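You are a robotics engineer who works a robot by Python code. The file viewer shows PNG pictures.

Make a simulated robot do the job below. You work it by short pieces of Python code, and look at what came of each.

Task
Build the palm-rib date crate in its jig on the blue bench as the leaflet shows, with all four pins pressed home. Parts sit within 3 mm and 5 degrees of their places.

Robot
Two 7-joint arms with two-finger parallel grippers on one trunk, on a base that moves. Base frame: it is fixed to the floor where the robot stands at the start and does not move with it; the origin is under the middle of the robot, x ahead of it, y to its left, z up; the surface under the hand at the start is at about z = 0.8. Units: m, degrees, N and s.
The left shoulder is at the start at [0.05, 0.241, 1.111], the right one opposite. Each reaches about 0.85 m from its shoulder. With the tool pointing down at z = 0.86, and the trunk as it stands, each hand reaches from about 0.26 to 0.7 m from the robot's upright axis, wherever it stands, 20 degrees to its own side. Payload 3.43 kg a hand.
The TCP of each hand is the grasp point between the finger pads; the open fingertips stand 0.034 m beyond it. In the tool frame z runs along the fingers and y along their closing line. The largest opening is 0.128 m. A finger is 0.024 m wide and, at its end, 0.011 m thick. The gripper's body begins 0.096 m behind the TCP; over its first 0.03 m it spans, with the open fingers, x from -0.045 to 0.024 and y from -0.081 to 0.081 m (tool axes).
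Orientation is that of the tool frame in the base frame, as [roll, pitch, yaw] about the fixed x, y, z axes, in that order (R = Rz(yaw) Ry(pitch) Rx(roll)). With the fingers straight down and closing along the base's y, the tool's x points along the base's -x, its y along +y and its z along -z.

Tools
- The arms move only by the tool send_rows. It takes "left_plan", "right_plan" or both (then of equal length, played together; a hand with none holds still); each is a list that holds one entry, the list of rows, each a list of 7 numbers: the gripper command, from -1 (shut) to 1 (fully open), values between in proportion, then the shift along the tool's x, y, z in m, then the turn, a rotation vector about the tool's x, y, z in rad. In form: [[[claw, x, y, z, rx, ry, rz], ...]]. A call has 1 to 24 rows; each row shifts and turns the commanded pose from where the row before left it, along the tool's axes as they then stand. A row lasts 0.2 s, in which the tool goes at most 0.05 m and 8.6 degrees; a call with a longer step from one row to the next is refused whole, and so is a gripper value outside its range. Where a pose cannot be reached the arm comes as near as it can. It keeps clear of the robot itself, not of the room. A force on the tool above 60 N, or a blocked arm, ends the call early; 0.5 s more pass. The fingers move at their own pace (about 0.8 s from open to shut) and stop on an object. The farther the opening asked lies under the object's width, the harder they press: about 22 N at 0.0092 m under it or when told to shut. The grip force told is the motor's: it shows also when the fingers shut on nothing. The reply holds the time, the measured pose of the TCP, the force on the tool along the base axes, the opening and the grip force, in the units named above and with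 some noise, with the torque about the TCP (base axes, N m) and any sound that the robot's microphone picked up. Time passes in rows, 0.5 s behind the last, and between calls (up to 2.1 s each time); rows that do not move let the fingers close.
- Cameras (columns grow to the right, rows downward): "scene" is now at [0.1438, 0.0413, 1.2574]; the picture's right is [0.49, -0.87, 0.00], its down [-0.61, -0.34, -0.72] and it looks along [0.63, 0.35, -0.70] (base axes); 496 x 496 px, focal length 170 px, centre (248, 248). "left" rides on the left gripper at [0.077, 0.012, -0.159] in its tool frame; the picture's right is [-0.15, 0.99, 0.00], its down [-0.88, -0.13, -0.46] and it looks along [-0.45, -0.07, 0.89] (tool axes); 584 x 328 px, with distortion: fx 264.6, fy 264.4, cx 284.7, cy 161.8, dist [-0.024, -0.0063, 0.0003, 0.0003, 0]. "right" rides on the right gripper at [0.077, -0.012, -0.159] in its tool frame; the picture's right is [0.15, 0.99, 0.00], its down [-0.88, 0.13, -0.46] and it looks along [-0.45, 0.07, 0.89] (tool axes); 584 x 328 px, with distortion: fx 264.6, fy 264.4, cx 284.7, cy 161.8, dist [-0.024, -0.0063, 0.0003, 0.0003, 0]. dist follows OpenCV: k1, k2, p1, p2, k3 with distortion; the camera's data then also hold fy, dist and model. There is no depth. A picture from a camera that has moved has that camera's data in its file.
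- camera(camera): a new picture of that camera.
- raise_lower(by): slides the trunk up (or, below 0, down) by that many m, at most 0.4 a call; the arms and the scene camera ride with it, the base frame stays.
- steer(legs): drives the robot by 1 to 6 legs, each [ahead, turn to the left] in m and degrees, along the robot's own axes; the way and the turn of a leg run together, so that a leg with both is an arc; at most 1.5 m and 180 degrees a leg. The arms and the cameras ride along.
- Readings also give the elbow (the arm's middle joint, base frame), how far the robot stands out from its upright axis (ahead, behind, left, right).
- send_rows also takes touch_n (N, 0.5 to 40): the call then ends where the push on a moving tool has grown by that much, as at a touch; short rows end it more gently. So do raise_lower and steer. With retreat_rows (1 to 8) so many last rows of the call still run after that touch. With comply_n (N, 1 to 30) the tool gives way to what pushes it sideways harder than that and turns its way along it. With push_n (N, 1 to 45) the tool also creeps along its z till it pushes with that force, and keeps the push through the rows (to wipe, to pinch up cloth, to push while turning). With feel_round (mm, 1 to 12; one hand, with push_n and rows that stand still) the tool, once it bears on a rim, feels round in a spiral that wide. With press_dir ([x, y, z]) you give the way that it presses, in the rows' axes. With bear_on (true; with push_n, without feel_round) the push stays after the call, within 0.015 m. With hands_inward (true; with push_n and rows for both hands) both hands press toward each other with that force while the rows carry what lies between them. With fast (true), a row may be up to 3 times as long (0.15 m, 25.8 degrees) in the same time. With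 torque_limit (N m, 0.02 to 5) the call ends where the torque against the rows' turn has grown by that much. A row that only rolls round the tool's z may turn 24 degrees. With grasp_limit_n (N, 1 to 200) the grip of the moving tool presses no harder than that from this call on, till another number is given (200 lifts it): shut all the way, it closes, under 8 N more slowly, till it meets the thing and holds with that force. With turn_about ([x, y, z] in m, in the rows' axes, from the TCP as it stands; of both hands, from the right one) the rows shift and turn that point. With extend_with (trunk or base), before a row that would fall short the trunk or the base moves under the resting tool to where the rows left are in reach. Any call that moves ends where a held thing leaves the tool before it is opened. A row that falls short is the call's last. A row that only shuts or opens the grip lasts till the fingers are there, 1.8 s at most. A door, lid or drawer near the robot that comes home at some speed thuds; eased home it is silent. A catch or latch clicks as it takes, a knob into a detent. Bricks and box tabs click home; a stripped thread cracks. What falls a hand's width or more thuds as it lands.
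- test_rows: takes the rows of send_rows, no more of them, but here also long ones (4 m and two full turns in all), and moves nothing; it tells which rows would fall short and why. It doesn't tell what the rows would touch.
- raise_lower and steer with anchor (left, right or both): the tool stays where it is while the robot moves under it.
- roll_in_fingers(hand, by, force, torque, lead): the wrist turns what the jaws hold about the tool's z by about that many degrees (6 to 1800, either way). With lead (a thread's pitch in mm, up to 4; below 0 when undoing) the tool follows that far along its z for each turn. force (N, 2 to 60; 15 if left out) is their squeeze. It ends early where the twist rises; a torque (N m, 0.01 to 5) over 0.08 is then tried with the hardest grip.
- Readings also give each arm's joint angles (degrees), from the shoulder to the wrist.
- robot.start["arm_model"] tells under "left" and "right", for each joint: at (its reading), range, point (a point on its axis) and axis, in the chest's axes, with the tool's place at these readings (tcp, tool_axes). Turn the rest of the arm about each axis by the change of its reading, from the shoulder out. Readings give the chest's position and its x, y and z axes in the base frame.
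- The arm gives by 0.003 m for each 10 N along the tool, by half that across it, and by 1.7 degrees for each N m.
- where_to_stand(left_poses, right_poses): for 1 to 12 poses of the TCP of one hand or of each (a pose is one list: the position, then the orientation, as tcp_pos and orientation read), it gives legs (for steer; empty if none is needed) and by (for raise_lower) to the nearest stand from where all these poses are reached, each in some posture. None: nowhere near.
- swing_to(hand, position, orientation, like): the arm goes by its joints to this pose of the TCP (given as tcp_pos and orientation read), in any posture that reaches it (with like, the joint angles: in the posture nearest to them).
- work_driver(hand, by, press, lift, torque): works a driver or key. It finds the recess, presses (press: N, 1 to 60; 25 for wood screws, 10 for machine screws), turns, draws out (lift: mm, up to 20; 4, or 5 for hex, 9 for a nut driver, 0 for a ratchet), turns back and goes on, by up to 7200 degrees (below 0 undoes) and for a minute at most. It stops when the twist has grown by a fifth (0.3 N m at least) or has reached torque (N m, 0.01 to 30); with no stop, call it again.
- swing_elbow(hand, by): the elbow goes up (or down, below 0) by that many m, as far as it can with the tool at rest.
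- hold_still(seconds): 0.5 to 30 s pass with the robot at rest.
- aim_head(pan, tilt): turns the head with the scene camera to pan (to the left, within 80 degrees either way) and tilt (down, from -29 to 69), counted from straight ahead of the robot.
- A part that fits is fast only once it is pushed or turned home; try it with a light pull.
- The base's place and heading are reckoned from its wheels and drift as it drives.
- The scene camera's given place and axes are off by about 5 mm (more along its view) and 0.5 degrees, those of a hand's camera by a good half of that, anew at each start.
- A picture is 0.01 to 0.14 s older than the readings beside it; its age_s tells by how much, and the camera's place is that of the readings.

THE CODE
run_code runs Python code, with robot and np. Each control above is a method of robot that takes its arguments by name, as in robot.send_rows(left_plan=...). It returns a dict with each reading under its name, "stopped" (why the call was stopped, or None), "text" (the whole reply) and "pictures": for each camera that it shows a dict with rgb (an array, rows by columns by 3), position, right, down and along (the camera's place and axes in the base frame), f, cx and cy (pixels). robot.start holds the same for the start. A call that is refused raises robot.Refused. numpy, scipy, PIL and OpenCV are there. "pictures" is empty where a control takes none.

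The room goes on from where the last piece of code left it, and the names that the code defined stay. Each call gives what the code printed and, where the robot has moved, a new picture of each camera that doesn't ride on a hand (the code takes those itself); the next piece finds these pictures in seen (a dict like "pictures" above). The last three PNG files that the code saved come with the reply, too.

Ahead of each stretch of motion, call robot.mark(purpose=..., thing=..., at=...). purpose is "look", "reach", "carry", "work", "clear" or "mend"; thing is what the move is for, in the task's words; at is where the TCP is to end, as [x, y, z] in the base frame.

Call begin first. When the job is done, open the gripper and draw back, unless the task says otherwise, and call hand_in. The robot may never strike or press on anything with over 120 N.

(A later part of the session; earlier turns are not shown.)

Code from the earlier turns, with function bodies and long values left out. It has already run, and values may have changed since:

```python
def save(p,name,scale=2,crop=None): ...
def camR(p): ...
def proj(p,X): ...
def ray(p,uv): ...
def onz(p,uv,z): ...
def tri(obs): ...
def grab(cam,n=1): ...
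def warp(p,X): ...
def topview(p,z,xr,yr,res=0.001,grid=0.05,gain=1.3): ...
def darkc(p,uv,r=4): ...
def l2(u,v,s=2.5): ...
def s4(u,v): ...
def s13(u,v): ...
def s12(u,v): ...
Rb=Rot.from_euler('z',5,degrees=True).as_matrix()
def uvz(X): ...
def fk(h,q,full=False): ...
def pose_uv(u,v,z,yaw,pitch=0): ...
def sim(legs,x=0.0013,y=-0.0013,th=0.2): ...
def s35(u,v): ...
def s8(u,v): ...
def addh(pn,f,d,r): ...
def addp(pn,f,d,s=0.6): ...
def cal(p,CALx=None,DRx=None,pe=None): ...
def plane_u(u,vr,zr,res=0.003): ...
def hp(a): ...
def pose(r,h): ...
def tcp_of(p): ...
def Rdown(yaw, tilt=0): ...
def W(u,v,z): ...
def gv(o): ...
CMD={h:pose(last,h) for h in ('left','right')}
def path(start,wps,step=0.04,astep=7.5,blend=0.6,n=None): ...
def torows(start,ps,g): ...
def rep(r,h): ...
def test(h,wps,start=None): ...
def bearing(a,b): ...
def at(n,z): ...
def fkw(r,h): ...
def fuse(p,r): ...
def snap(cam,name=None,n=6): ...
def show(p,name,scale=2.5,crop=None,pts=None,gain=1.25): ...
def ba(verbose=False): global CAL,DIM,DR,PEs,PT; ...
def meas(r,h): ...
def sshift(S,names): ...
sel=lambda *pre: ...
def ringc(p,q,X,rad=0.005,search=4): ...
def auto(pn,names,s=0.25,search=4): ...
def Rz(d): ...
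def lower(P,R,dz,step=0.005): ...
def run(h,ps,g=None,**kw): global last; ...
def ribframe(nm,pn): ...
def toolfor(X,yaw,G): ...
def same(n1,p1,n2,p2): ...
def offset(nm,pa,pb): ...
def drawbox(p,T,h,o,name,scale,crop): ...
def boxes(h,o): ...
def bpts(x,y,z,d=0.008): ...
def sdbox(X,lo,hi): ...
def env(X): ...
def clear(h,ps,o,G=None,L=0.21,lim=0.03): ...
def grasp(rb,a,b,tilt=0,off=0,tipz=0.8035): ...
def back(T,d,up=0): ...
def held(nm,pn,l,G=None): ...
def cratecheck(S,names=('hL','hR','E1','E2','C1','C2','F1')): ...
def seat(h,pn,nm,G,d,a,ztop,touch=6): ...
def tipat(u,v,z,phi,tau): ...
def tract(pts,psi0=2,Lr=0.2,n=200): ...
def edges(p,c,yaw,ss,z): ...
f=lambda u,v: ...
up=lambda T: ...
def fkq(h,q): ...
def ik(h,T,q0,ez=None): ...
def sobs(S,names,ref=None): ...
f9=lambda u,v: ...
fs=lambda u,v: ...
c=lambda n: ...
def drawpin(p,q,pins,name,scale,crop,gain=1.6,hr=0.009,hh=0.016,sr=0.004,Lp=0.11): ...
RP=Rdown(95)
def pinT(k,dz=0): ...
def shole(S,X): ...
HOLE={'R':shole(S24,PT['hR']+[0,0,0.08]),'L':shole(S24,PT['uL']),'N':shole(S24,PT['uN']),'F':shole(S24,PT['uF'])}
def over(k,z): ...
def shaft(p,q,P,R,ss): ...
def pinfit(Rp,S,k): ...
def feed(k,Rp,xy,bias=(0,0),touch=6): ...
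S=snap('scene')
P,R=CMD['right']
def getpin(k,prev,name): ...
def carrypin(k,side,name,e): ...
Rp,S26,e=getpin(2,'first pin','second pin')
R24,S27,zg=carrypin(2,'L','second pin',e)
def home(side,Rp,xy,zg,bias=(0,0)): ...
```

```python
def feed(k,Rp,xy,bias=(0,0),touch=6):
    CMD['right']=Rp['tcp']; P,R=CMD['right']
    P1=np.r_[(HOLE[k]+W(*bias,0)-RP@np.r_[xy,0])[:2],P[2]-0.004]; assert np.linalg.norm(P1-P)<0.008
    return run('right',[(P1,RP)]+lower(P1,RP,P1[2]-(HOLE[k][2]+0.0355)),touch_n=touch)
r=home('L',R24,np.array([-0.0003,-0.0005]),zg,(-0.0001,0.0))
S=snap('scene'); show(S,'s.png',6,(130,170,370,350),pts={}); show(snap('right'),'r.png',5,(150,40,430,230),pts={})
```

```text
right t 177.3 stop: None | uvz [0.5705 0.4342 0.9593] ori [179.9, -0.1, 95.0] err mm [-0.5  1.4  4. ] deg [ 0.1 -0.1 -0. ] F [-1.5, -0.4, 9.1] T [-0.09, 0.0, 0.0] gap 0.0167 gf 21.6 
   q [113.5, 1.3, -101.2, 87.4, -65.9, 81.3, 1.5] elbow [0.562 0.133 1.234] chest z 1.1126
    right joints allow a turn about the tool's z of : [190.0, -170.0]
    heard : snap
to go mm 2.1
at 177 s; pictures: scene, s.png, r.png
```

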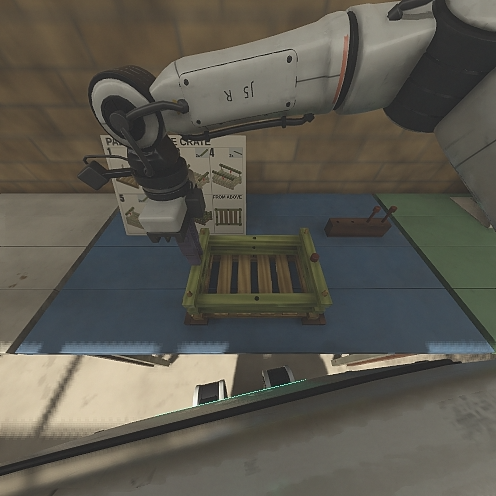

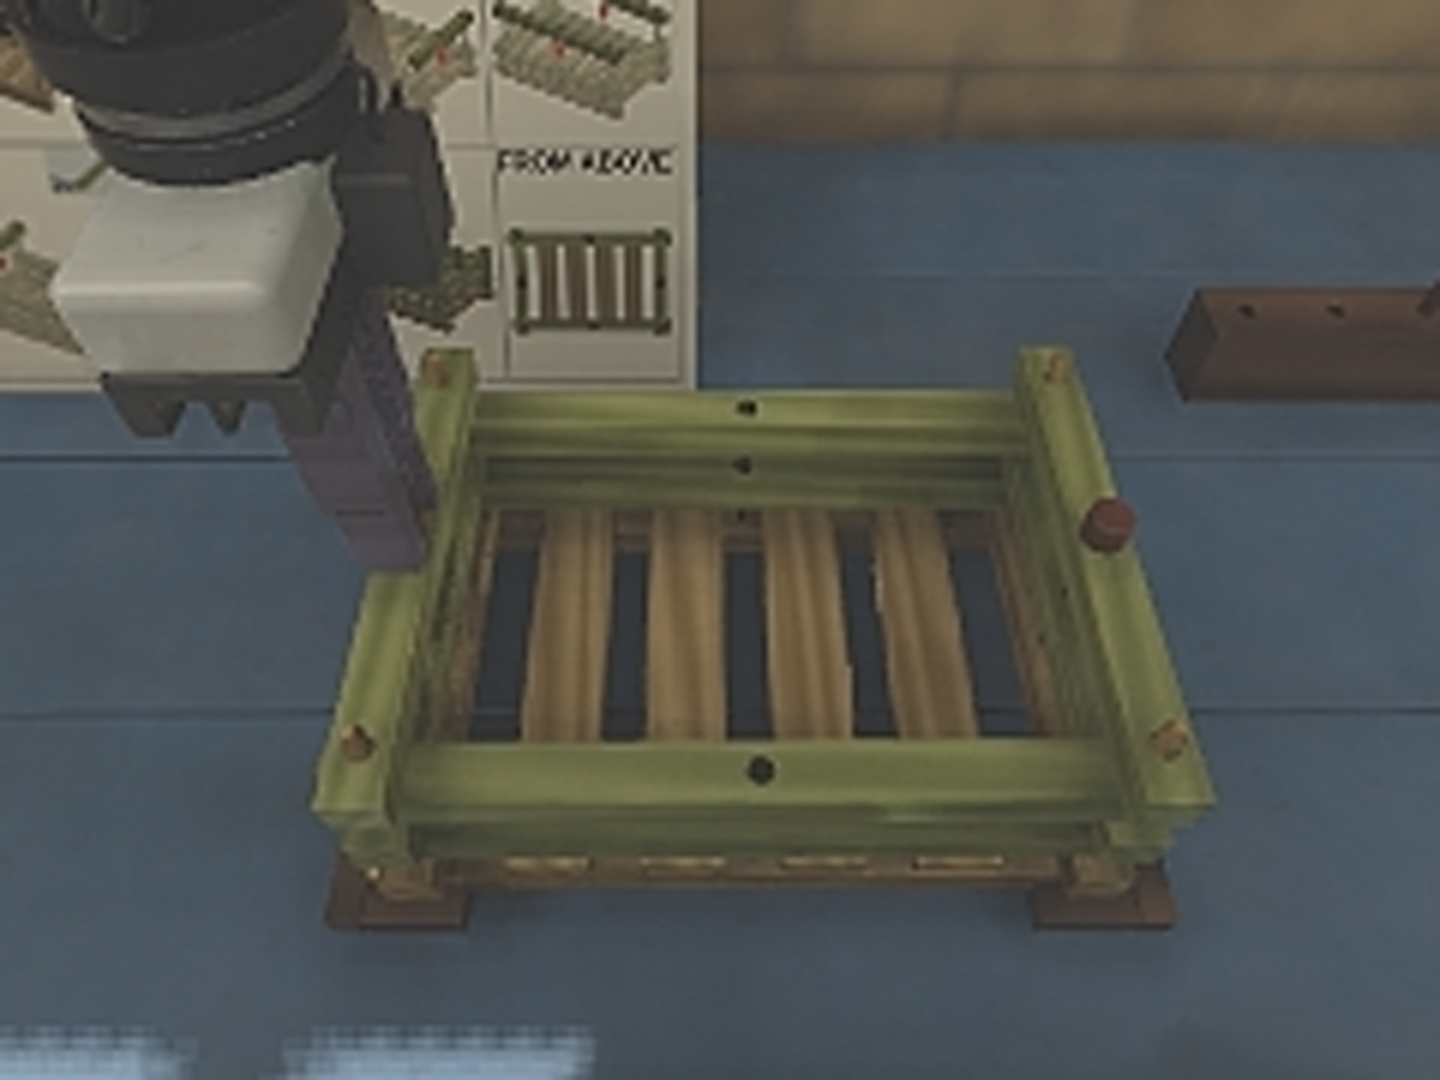

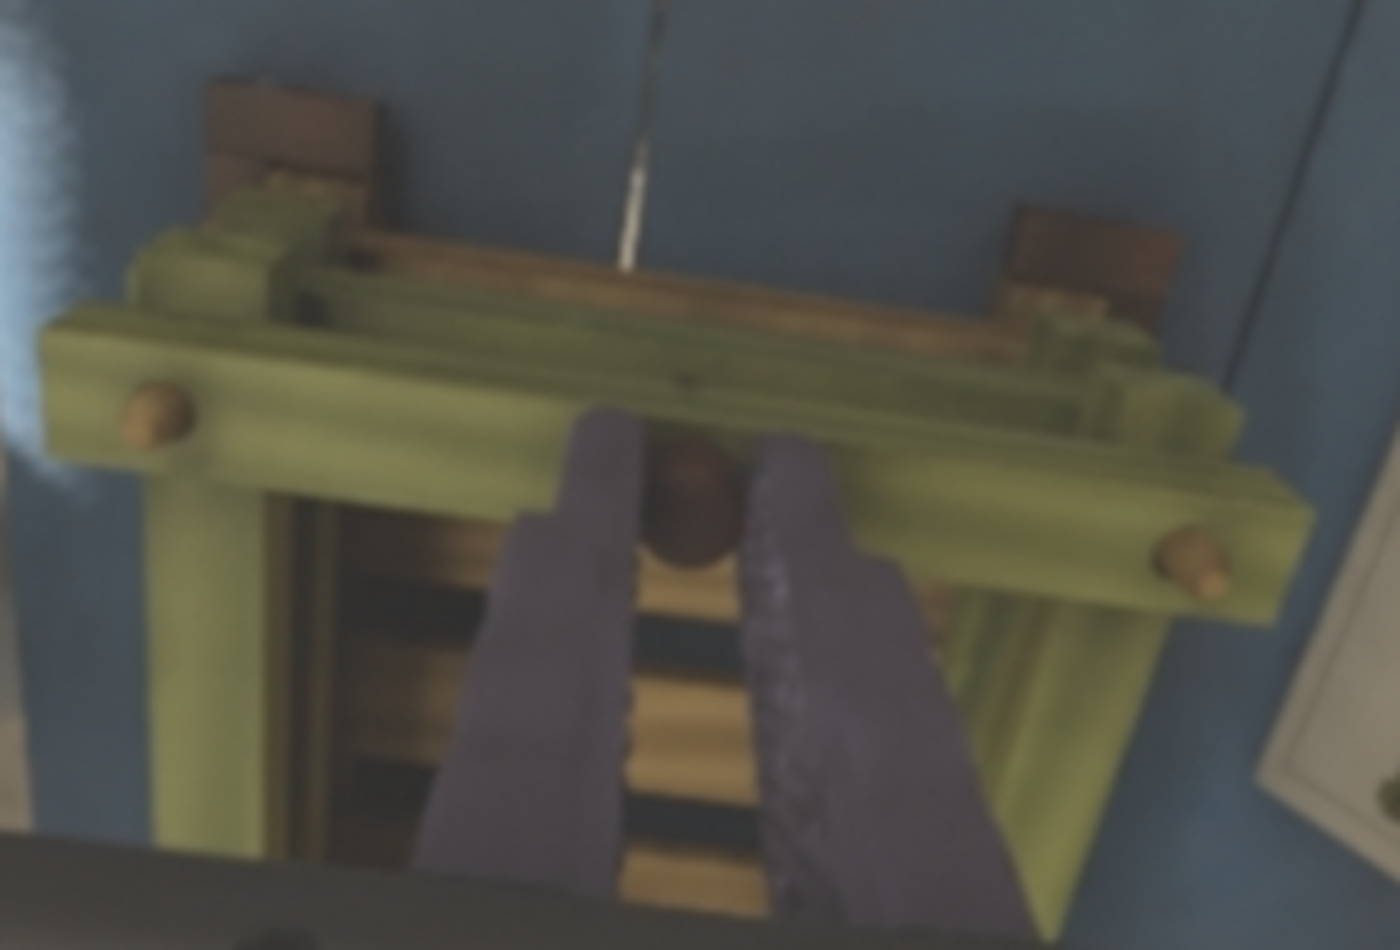

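```python
def finish(side,zg):
    zh=HOLE[side][2]+zg-0.90
    r=run('right',[CMD['right']]*5,push_n=21); print('to go mm',round((CMD['right'][0][2]-zh)*1e3,1))
    return r
def pull(r):
    P,R=CMD['right']
    return run('right',lower(P,R,-(r['right_force'][2]+2.5)/2200,0.004))
r=finish('L',zg); Ra=snap('right'); r=pull(r)
show(Ra,'r.png',5,(150,40,430,230),pts={})
```

```text
right t 178.6 stop: None | uvz [0.5713 0.4335 0.9545] ori [179.8, -0.4, 95.0] err mm [ 0.2 -0.8 -5. ] deg [ 0.33 -0.07 -0.05] F [-1.0, -1.1, 18.3] T [-0.02, 0.06, -0.01] gap 0.0167 gf 21.7 
   q [113.0, 1.5, -101.4, 87.8, -66.5, 80.5, 1.8] elbow [0.564 0.135 1.228] chest z 1.1121
    left_mean force : [-0.14, -0.16, 0.04]
    right_mean force : [0.09, -1.02, 15.62]
    right joints allow a turn about the tool's z of : [190.0, -170.0]
to go mm -2.7
right t 179.4 stop: None | uvz [0.5713 0.4337 0.9545] ori [179.8, -0.2, 95.0] err mm [ 0.1  0.1 -9.8] deg [-0.24  0.02 -0.01] F [-0.9, 1.6, -1.0] T [0.13, -0.01, -0.01] gap 0.0163 gf 22.3 
   q [113.1, 1.5, -101.3, 87.9, -66.4, 80.7, 1.8] elbow [0.564 0.135 1.228] chest z 1.1113
    right joints allow a turn about the tool's z of : [190.0, -170.0]
at 179 s; pictures: scene, r.png
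```

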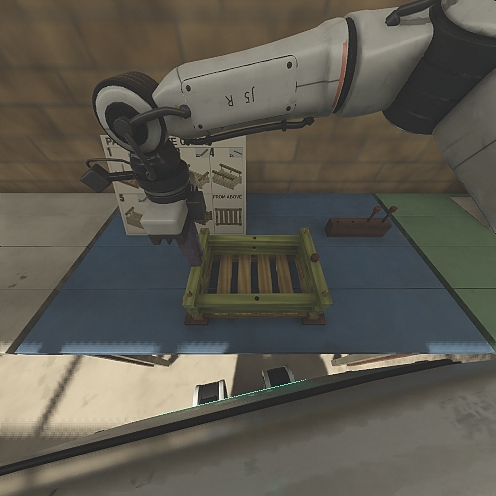

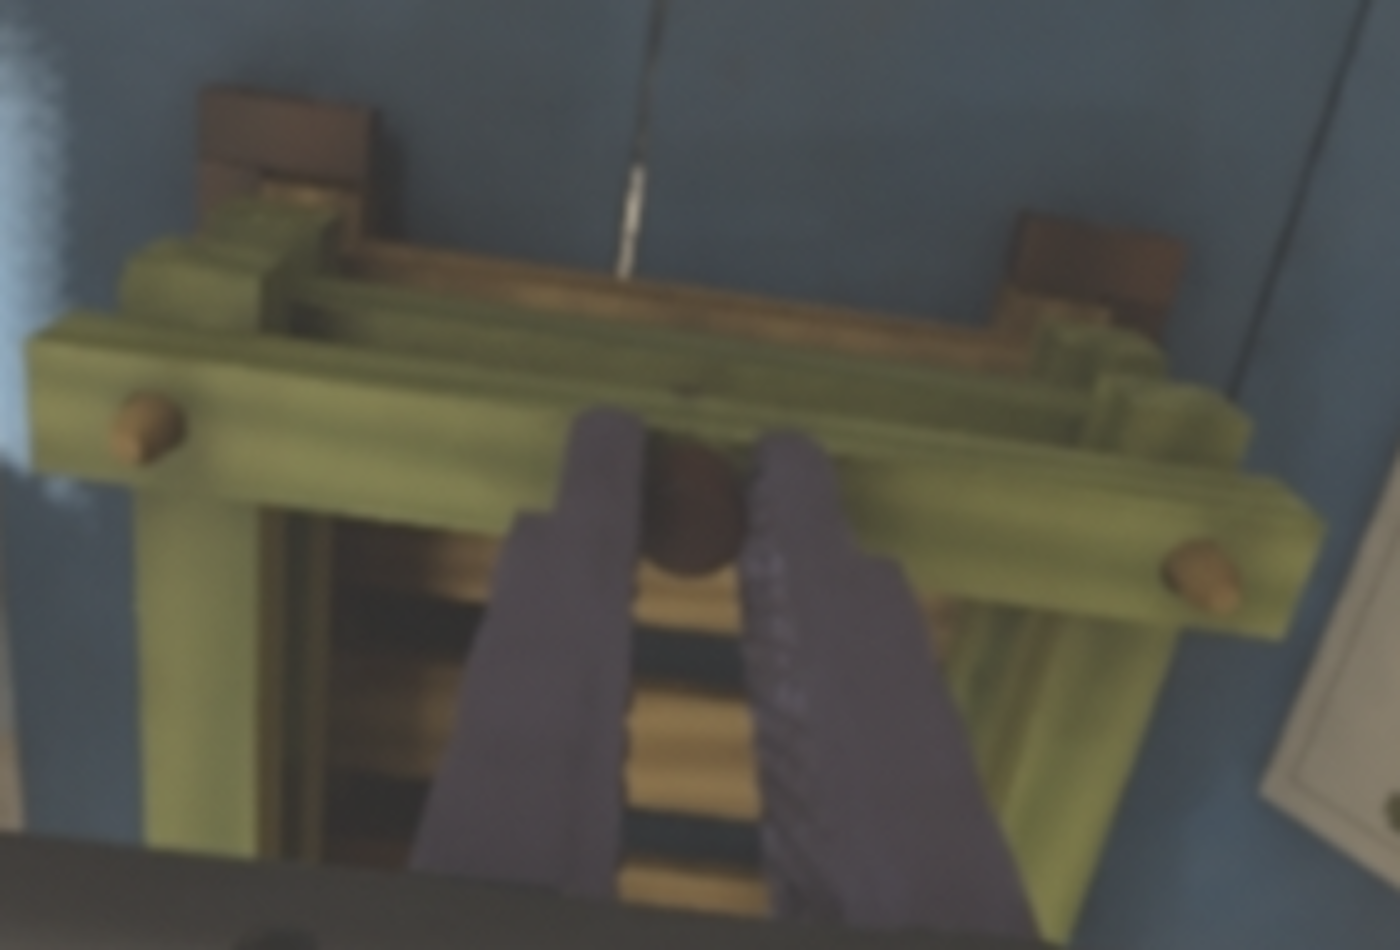

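```python
test('right',[(np.r_[CMD['right'][0][:2],1.0],RP),pinT(4,0.06),pinT(4),pinT(4,0.1),(W(0.70,-0.04,1.09),RP),over('N',1.087),over('N',1.044),over('N',0.93)])
Rp,S28,e=getpin(3,'second pin','third pin')
for k in 'NF': HOLE[k]=shole(S28,HOLE[k])
print({k:np.round(v@Rb,4) for k,v in HOLE.items()})
show(S28,'s0.png',8,(170,210,350,335),pts={})
R25,S29,zg=carrypin(3,'F','third pin',e*0.6)
show(S29,'s.png',6,(150,170,390,350),pts={})
xy=pinfit(R25,S29,'F')
```

```text
every row is in reach
right t 181.0 stop: None | uvz [0.5715 0.4344 0.9859] ori [179.8, -0.3, 95.0] err mm [0.4 0.3 1.3] deg [ 0.04 -0.02 -0.06] F [-0.7, -0.1, 0.1] T [0.02, 0.02, 0.0] gap 0.0397 gf 0.0 
   q [115.4, 1.7, -98.9, 86.1, -64.1, 84.1, 0.7] elbow [0.557 0.133 1.243] chest z 1.1115
    right joints allow a turn about the tool's z of : [200.0, -170.0]
15 rows; clear mm: {}
right t 185.1 stop: None | uvz [ 0.766  -0.0893  0.9378] ori [-179.6, 0.2, 95.1] err mm [ 0.  -1.3  0.2] deg [-0.2  0.4  0.1] F [0.9, -0.6, -0.1] T [0.0, -0.03, 0.02] gap 0.0397 gf 0.2 
   q [110.9, 62.4, -110.2, 72.3, -80.6, 91.9, -72.1] elbow [ 0.473 -0.162  1.163] chest z 1.1115
    right joints allow a turn about the tool's z of : [240.0, -100.0]
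at pin err [-0.3 -1.   0.6]
{'R': array([0.5692, 0.1639, 0.9198]), 'L': array([0.5706, 0.4325, 0.9198]), 'N': array([0.4849, 0.2985, 0.8998]), 'F': array([0.6559, 0.2972, 0.8998])}
right t 185.8 stop: None | uvz [ 0.7651 -0.0885  0.9387] ori [-179.6, 0.2, 95.1] err mm [-0.6  0.5  0.8] deg [0.02 0.02 0.02] F [0.0, -0.3, -0.1] T [-0.03, 0.03, -0.03] gap 0.0165 gf 22.0 
   q [111.0, 62.4, -110.2, 72.3, -80.6, 92.1, -72.1] elbow [ 0.474 -0.162  1.164] chest z 1.1115
    left_mean force : [-0.1, -0.23, 0.03]
    right_mean force : [-0.07, -0.12, 0.05]
    right joints allow a turn about the tool's z of : [240.0, -100.0]
{'wall': 0.256, 'table': 0.088, 'leaf': 0.133, 'posts': 0.039, 'pins': -0.006, 'crate': -0.012}
right t 190.2 stop: None | uvz [0.6555 0.2982 1.0427] ori [180.0, 0.2, 94.9] err mm [-0.4  1.  -1.1] deg [-0.2  0.  -0.1] F [0.3, -0.3, -0.5] T [-0.01, 0.02, 0.0] gap 0.0165 gf 22.4 
   q [119.8, 22.9, -100.1, 88.0, -63.0, 93.2, -17.0] elbow [0.553 0.016 1.253] chest z 1.1114
    right joints allow a turn about the tool's z of : [210.0, -160.0]
[(-1.3, 8.1), (-1.4, 8.3), (-1.4, 7.9), (-1.1, 7.4), (-1.1, 7.4), (-1.2, 7.4), (-1.3, 7.5), (-1.4, 8.1)]
[(-1.5, 9.2), (-1.7, 8.8), (-1.9, 8.5), (-1.9, 8.7), (-1.8, 8.8), (-1.7, 8.6), (-1.6, 8.5), (-2.0, 8.4)]
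shaft offset in tool [1.7 1. ] tip-hole [ 0.8  1.3 13.6]
at 190 s; pictures: scene, s0.png, a.png, s.png
```

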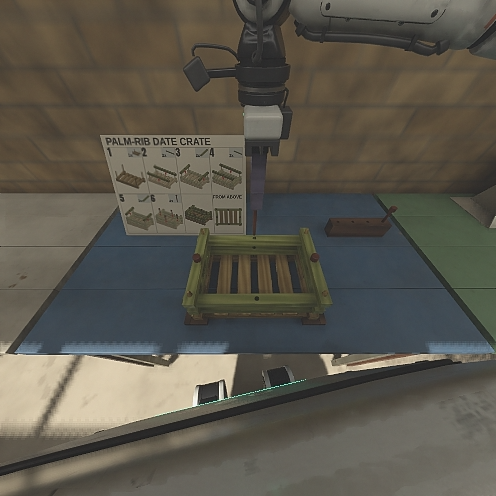

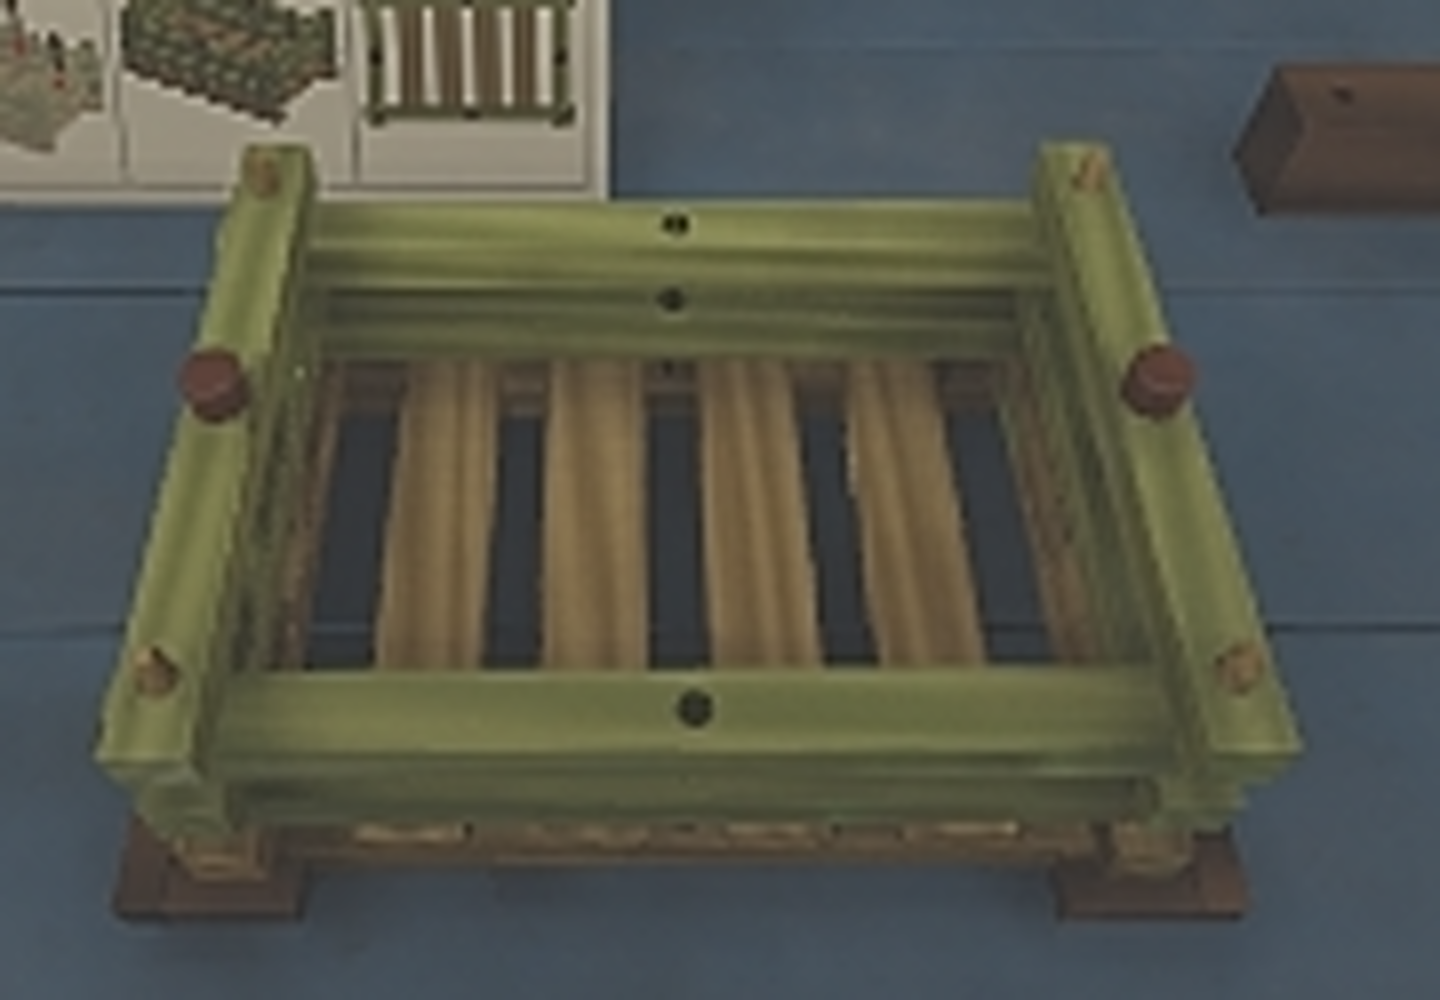

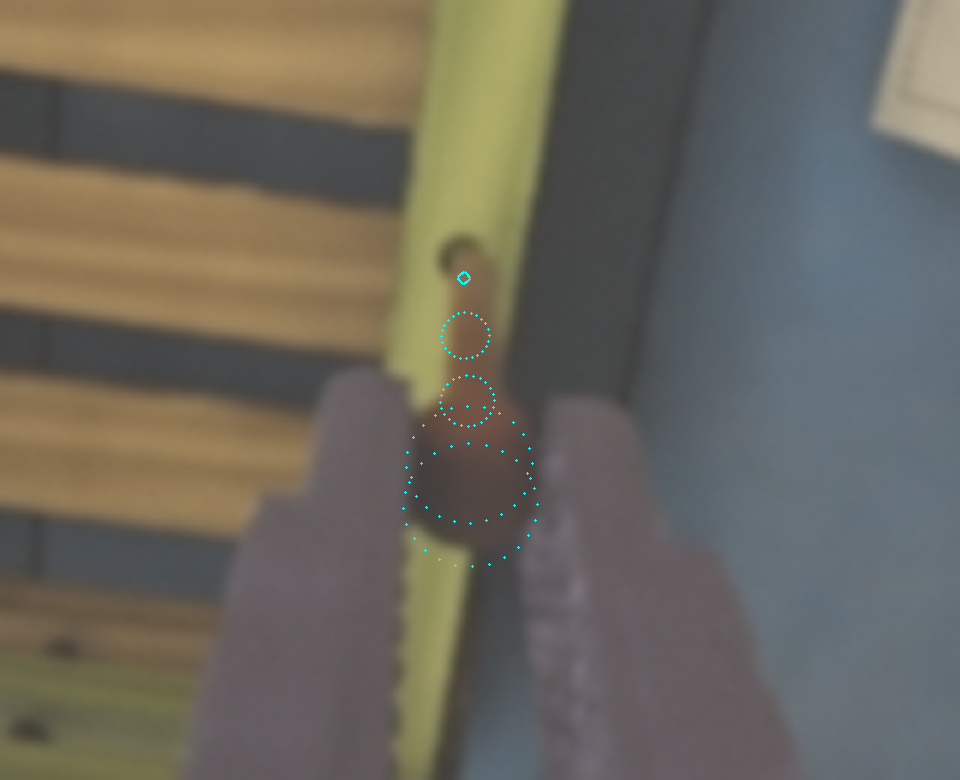

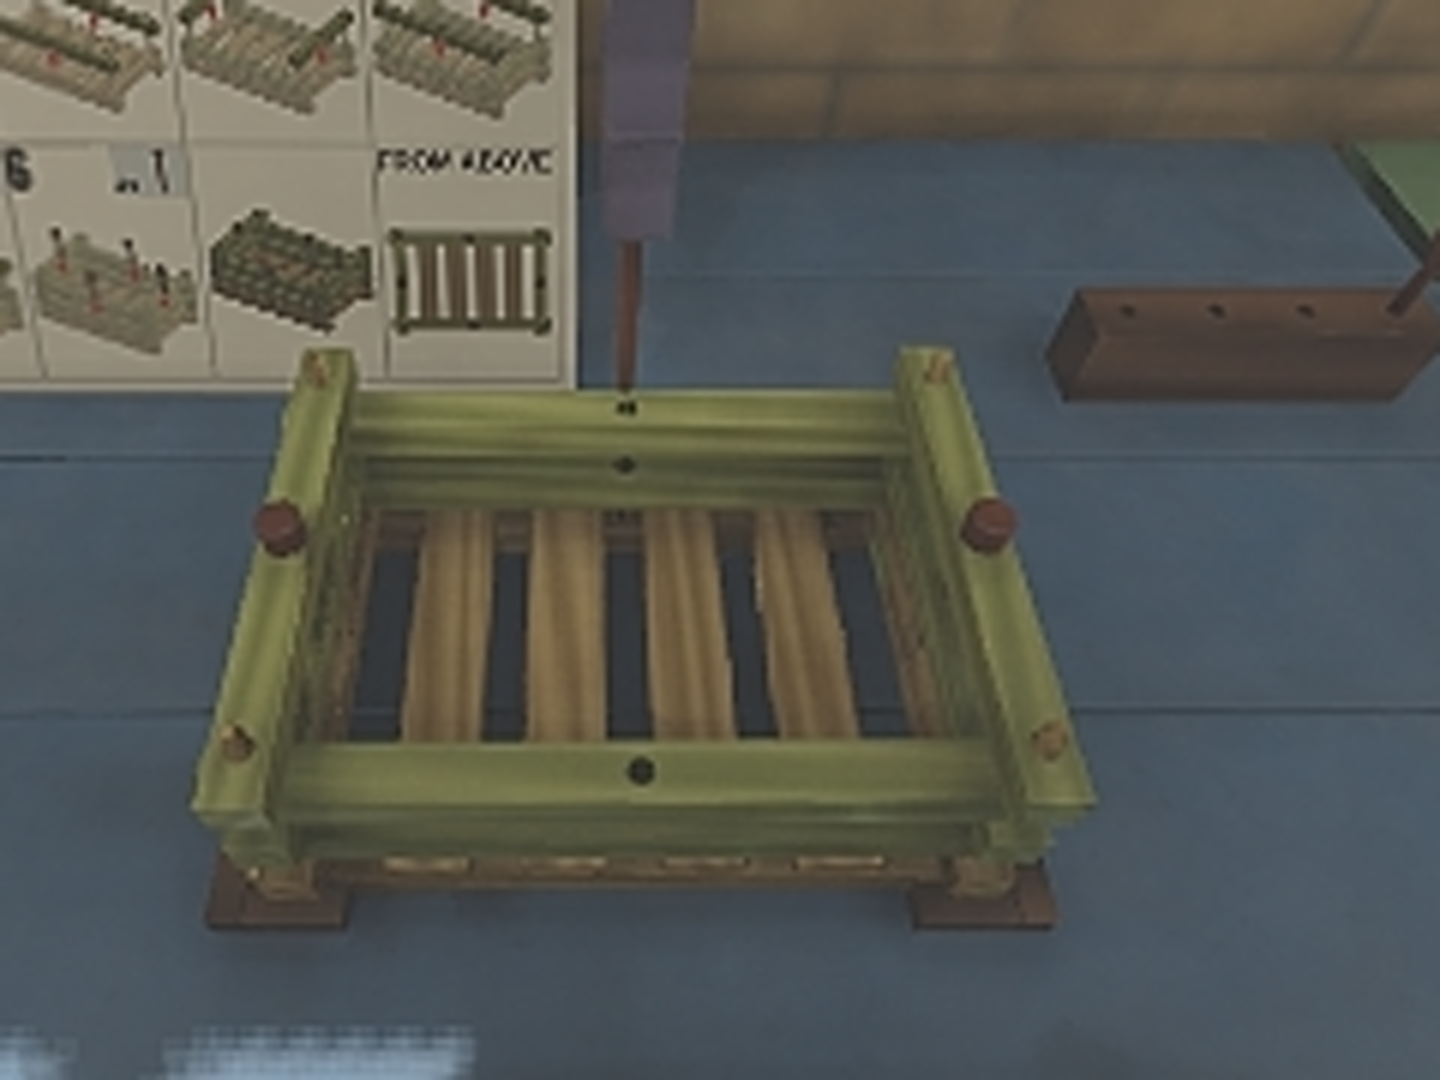

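```python
def home(side,Rp,xy,zg,bias=(0,0)):
    zh=HOLE[side][2]+zg-0.90
    r=feed(side,Rp,xy,bias,touch=15); left=CMD['right'][0][2]-zh; print('to go mm',round(left*1e3,1)); heard=r.get('heard')
    if left<0.008:
        r=finish(side,zg); heard=heard or r.get('heard')
        show(snap('right'),'r.png',5,(150,40,430,230),pts={})
        if heard: r=pull(r)
    return r
robot.mark(purpose='work',thing='third pin',at=list(over('F',0.936)[0]))
r=home('F',R25,xy,zg,(-0.0006,0.0))
S=snap('scene'); show(S,'s.png',6,(150,170,390,350),pts={})
```

```text
right t 195.1 stop: None | uvz [0.6552 0.2967 0.9375] ori [-180.0, -0.2, 95.1] err mm [0.8 1.2 2.2] deg [0.2 0.  0.1] F [-2.6, 0.9, 7.8] T [0.08, 0.1, -0.03] gap 0.0166 gf 22.4 
   q [111.0, 24.8, -105.7, 95.5, -71.5, 81.8, -13.6] elbow [0.573 0.01  1.212] chest z 1.1112
    right joints allow a turn about the tool's z of : [210.0, -160.0]
to go mm -0.1
right t 196.2 stop: None | uvz [0.6551 0.2962 0.934 ] ori [179.9, -0.1, 95.1] err mm [-0.3 -0.2 -4.1] deg [-0.11 -0.08  0.01] F [-4.4, -1.5, 18.1] T [-0.01, 0.2, 0.01] gap 0.0169 gf 21.5 
   q [110.5, 24.7, -105.9, 95.7, -72.1, 81.3, -13.3] elbow [0.567 0.009 1.208] chest z 1.112
    left_mean force : [-0.05, 0.09, -0.05]
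    right_mean force : [-2.36, -0.36, 15.48]
    right joints allow a turn about the tool's z of : [200.0, -160.0]
    heard : snap
to go mm -3.7
right t 197.0 stop: None | uvz [0.6552 0.2961 0.934 ] ori [180.0, -0.2, 95.1] err mm [-0.2 -0.1 -9.9] deg [0.04 0.15 0.01] F [-1.5, 1.6, 0.0] T [0.12, 0.06, -0.01] gap 0.0168 gf 21.6 
   q [110.6, 24.9, -105.8, 95.9, -72.0, 81.4, -13.3] elbow [0.57  0.011 1.209] chest z 1.1115
    right joints allow a turn about the tool's z of : [210.0, -160.0]
at 197 s; pictures: scene, r.png, s.png
```

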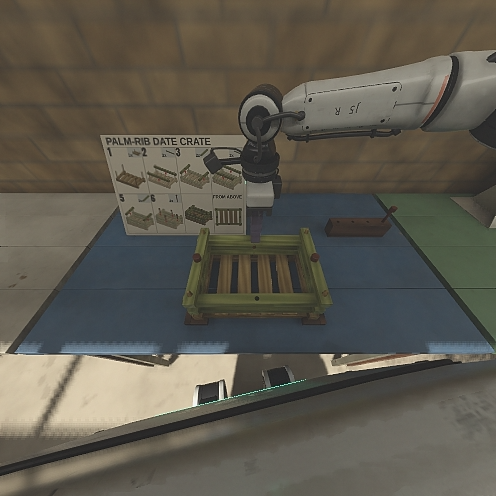

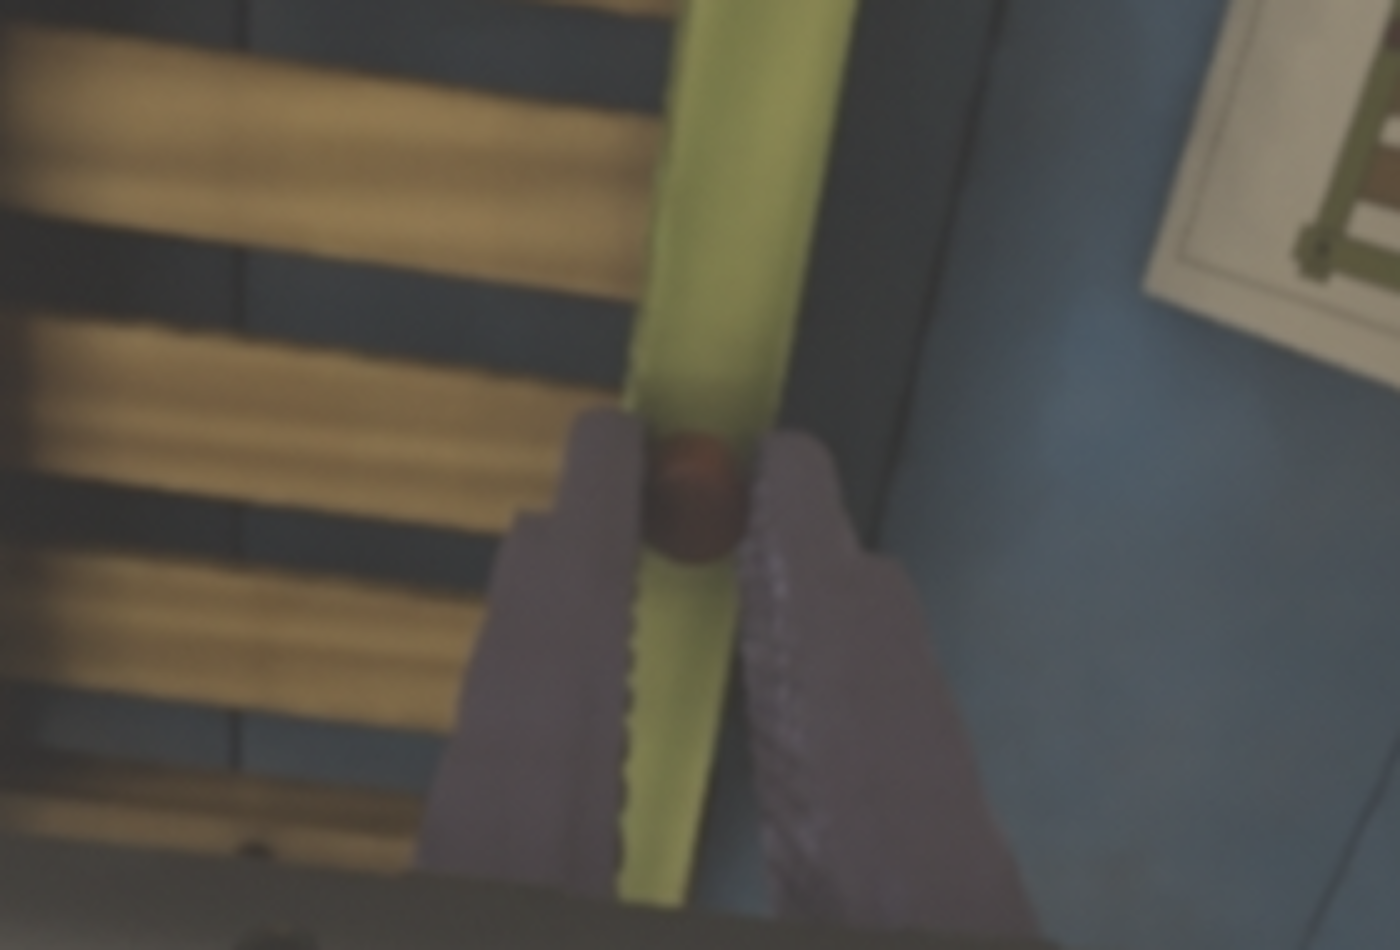

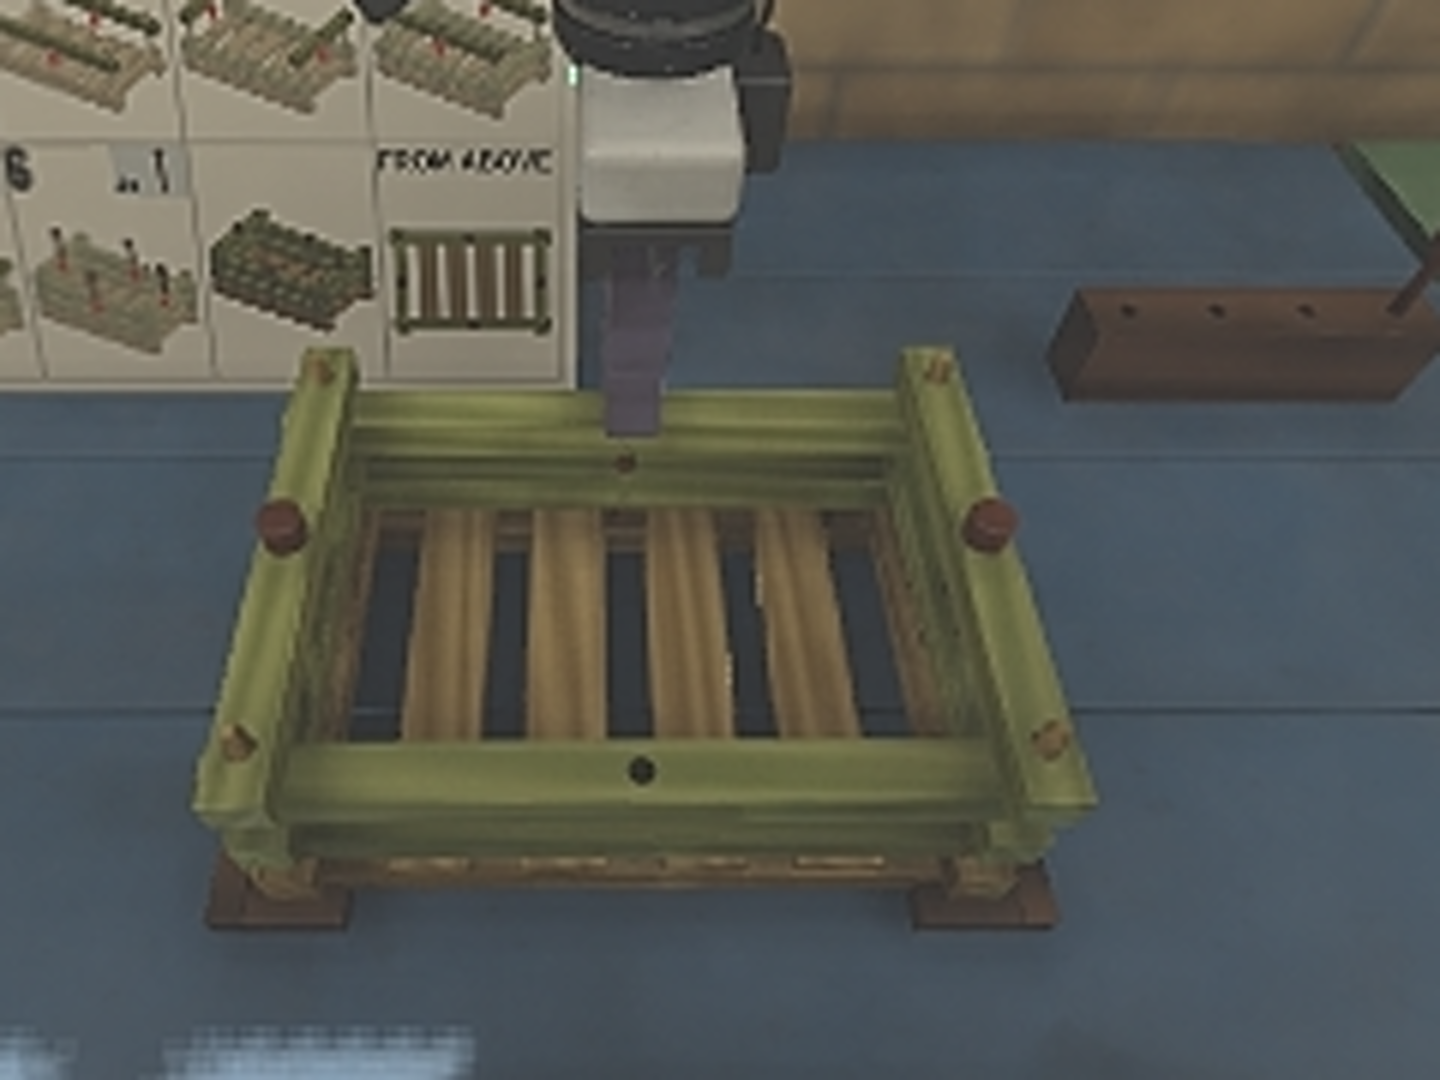

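```python
P,R=CMD['right']; r=run('right',[(P+[0,0,0.0015],R)])
assert r['right_tcp_pos'][2]<0.9365
Rp,S30,e=getpin(4,'third pin','fourth pin')
HOLE['N']=shole(S30,HOLE['N']); print(HOLE['N']@Rb)
show(S30,'s0.png',8,(170,210,350,335),pts={})
R26,S31,zg=carrypin(4,'N','fourth pin',e*0.6)
show(S31,'s.png',6,(150,170,390,350),pts={})
try: xy=pinfit(R26,S31,'N')
except Exception as ex: print('fit failed',ex)
```

```text
right t 197.6 stop: None | uvz [0.6568 0.2947 0.9345] ori [180.0, -0.4, 95.1] err mm [ 1.1 -1.1 -1.5] deg [ 0.17  0.04 -0.  ] F [-0.8, 0.7, -1.7] T [0.05, 0.07, -0.01] gap 0.0168 gf 22.1 
   q [110.5, 25.1, -105.7, 96.0, -72.0, 81.4, -13.4] elbow [0.568 0.011 1.209] chest z 1.1117
    right joints allow a turn about the tool's z of : [210.0, -160.0]
right t 199.2 stop: None | uvz [0.6557 0.2962 0.9658] ori [-179.9, 0.1, 95.1] err mm [-0.8  1.5  1.1] deg [-0.49  0.09 -0.01] F [-0.7, 0.1, -0.2] T [0.01, -0.01, 0.02] gap 0.0395 gf 0.0 
   q [113.1, 24.6, -103.7, 94.2, -69.4, 85.3, -14.2] elbow [0.563 0.009 1.22 ] chest z 1.1118
    right joints allow a turn about the tool's z of : [210.0, -160.0]
13 rows; clear mm: {'tip/crate': (28, 0)}
right t 202.8 stop: None | uvz [ 0.7651 -0.1386  0.9355] ori [179.9, -0.4, 95.2] err mm [-0.6 -0.6 -2.1] deg [ 0.4 -0.1  0.2] F [-0.4, 0.6, 0.6] T [0.01, -0.01, 0.03] gap 0.0395 gf 0.0 
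   q [110.3, 65.2, -109.6, 66.5, -81.5, 92.2, -80.3] elbow [ 0.464 -0.172  1.155] chest z 1.1114
    right joints allow a turn about the tool's z of : [250.0, -90.0]
at pin err [-0.5 -0.8 -1.9]
[0.4850961  0.29781853 0.89977582]
right t 203.8 stop: None | uvz [ 0.7649 -0.1387  0.9355] ori [179.9, -0.5, 95.2] err mm [-0.3  0.1  0.1] deg [0.07 0.01 0.1 ] F [-0.5, -0.3, 0.1] T [0.03, -0.01, 0.01] gap 0.0164 gf 22.1 
   q [110.3, 65.2, -109.6, 66.6, -81.5, 92.2, -80.3] elbow [ 0.464 -0.172  1.155] chest z 1.1114
    left_mean force : [-0.42, 0.06, -0.03]
    right_mean force : [-0.07, 0.0, -0.01]
    right joints allow a turn about the tool's z of : [250.0, -90.0]
{'wall': 0.255, 'table': 0.085, 'leaf': 0.216, 'posts': 0.065, 'pins': -0.007, 'crate': -0.012}
right t 208.6 stop: None | uvz [0.4872 0.3    1.0411] ori [179.8, 0.4, 94.7] err mm [ 2.1  2.2 -2.7] deg [-0.4 -0.2 -0.3] F [0.6, -0.2, 0.0] T [-0.01, 0.01, -0.06] gap 0.0164 gf 22.2 
   q [131.6, 24.2, -97.1, 118.1, -51.5, 83.1, 9.0] elbow [0.517 0.006 1.303] chest z 1.1118
    right joints allow a turn about the tool's z of : [200.0, -190.0]
[(-0.9, 7.6), (-0.7, 7.6), (-0.4, 7.1), (-0.1, 6.5), (0.0, 5.8), (-0.1, 6.3), (-0.2, 6.5), (0.3, 6.5)]
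[(4.9, 12.2), (4.6, 12.8), (4.7, 12.6), (4.6, 12.8), (5.3, 11.4), (6.4, 9.2), (2.3, 5.5), (1.6, 6.2)]
shaft offset in tool [-4.1  0.9] tip-hole [ 2.8 -2.9 11.8]
at 209 s; pictures: scene, s0.png, a.png, s.png
```

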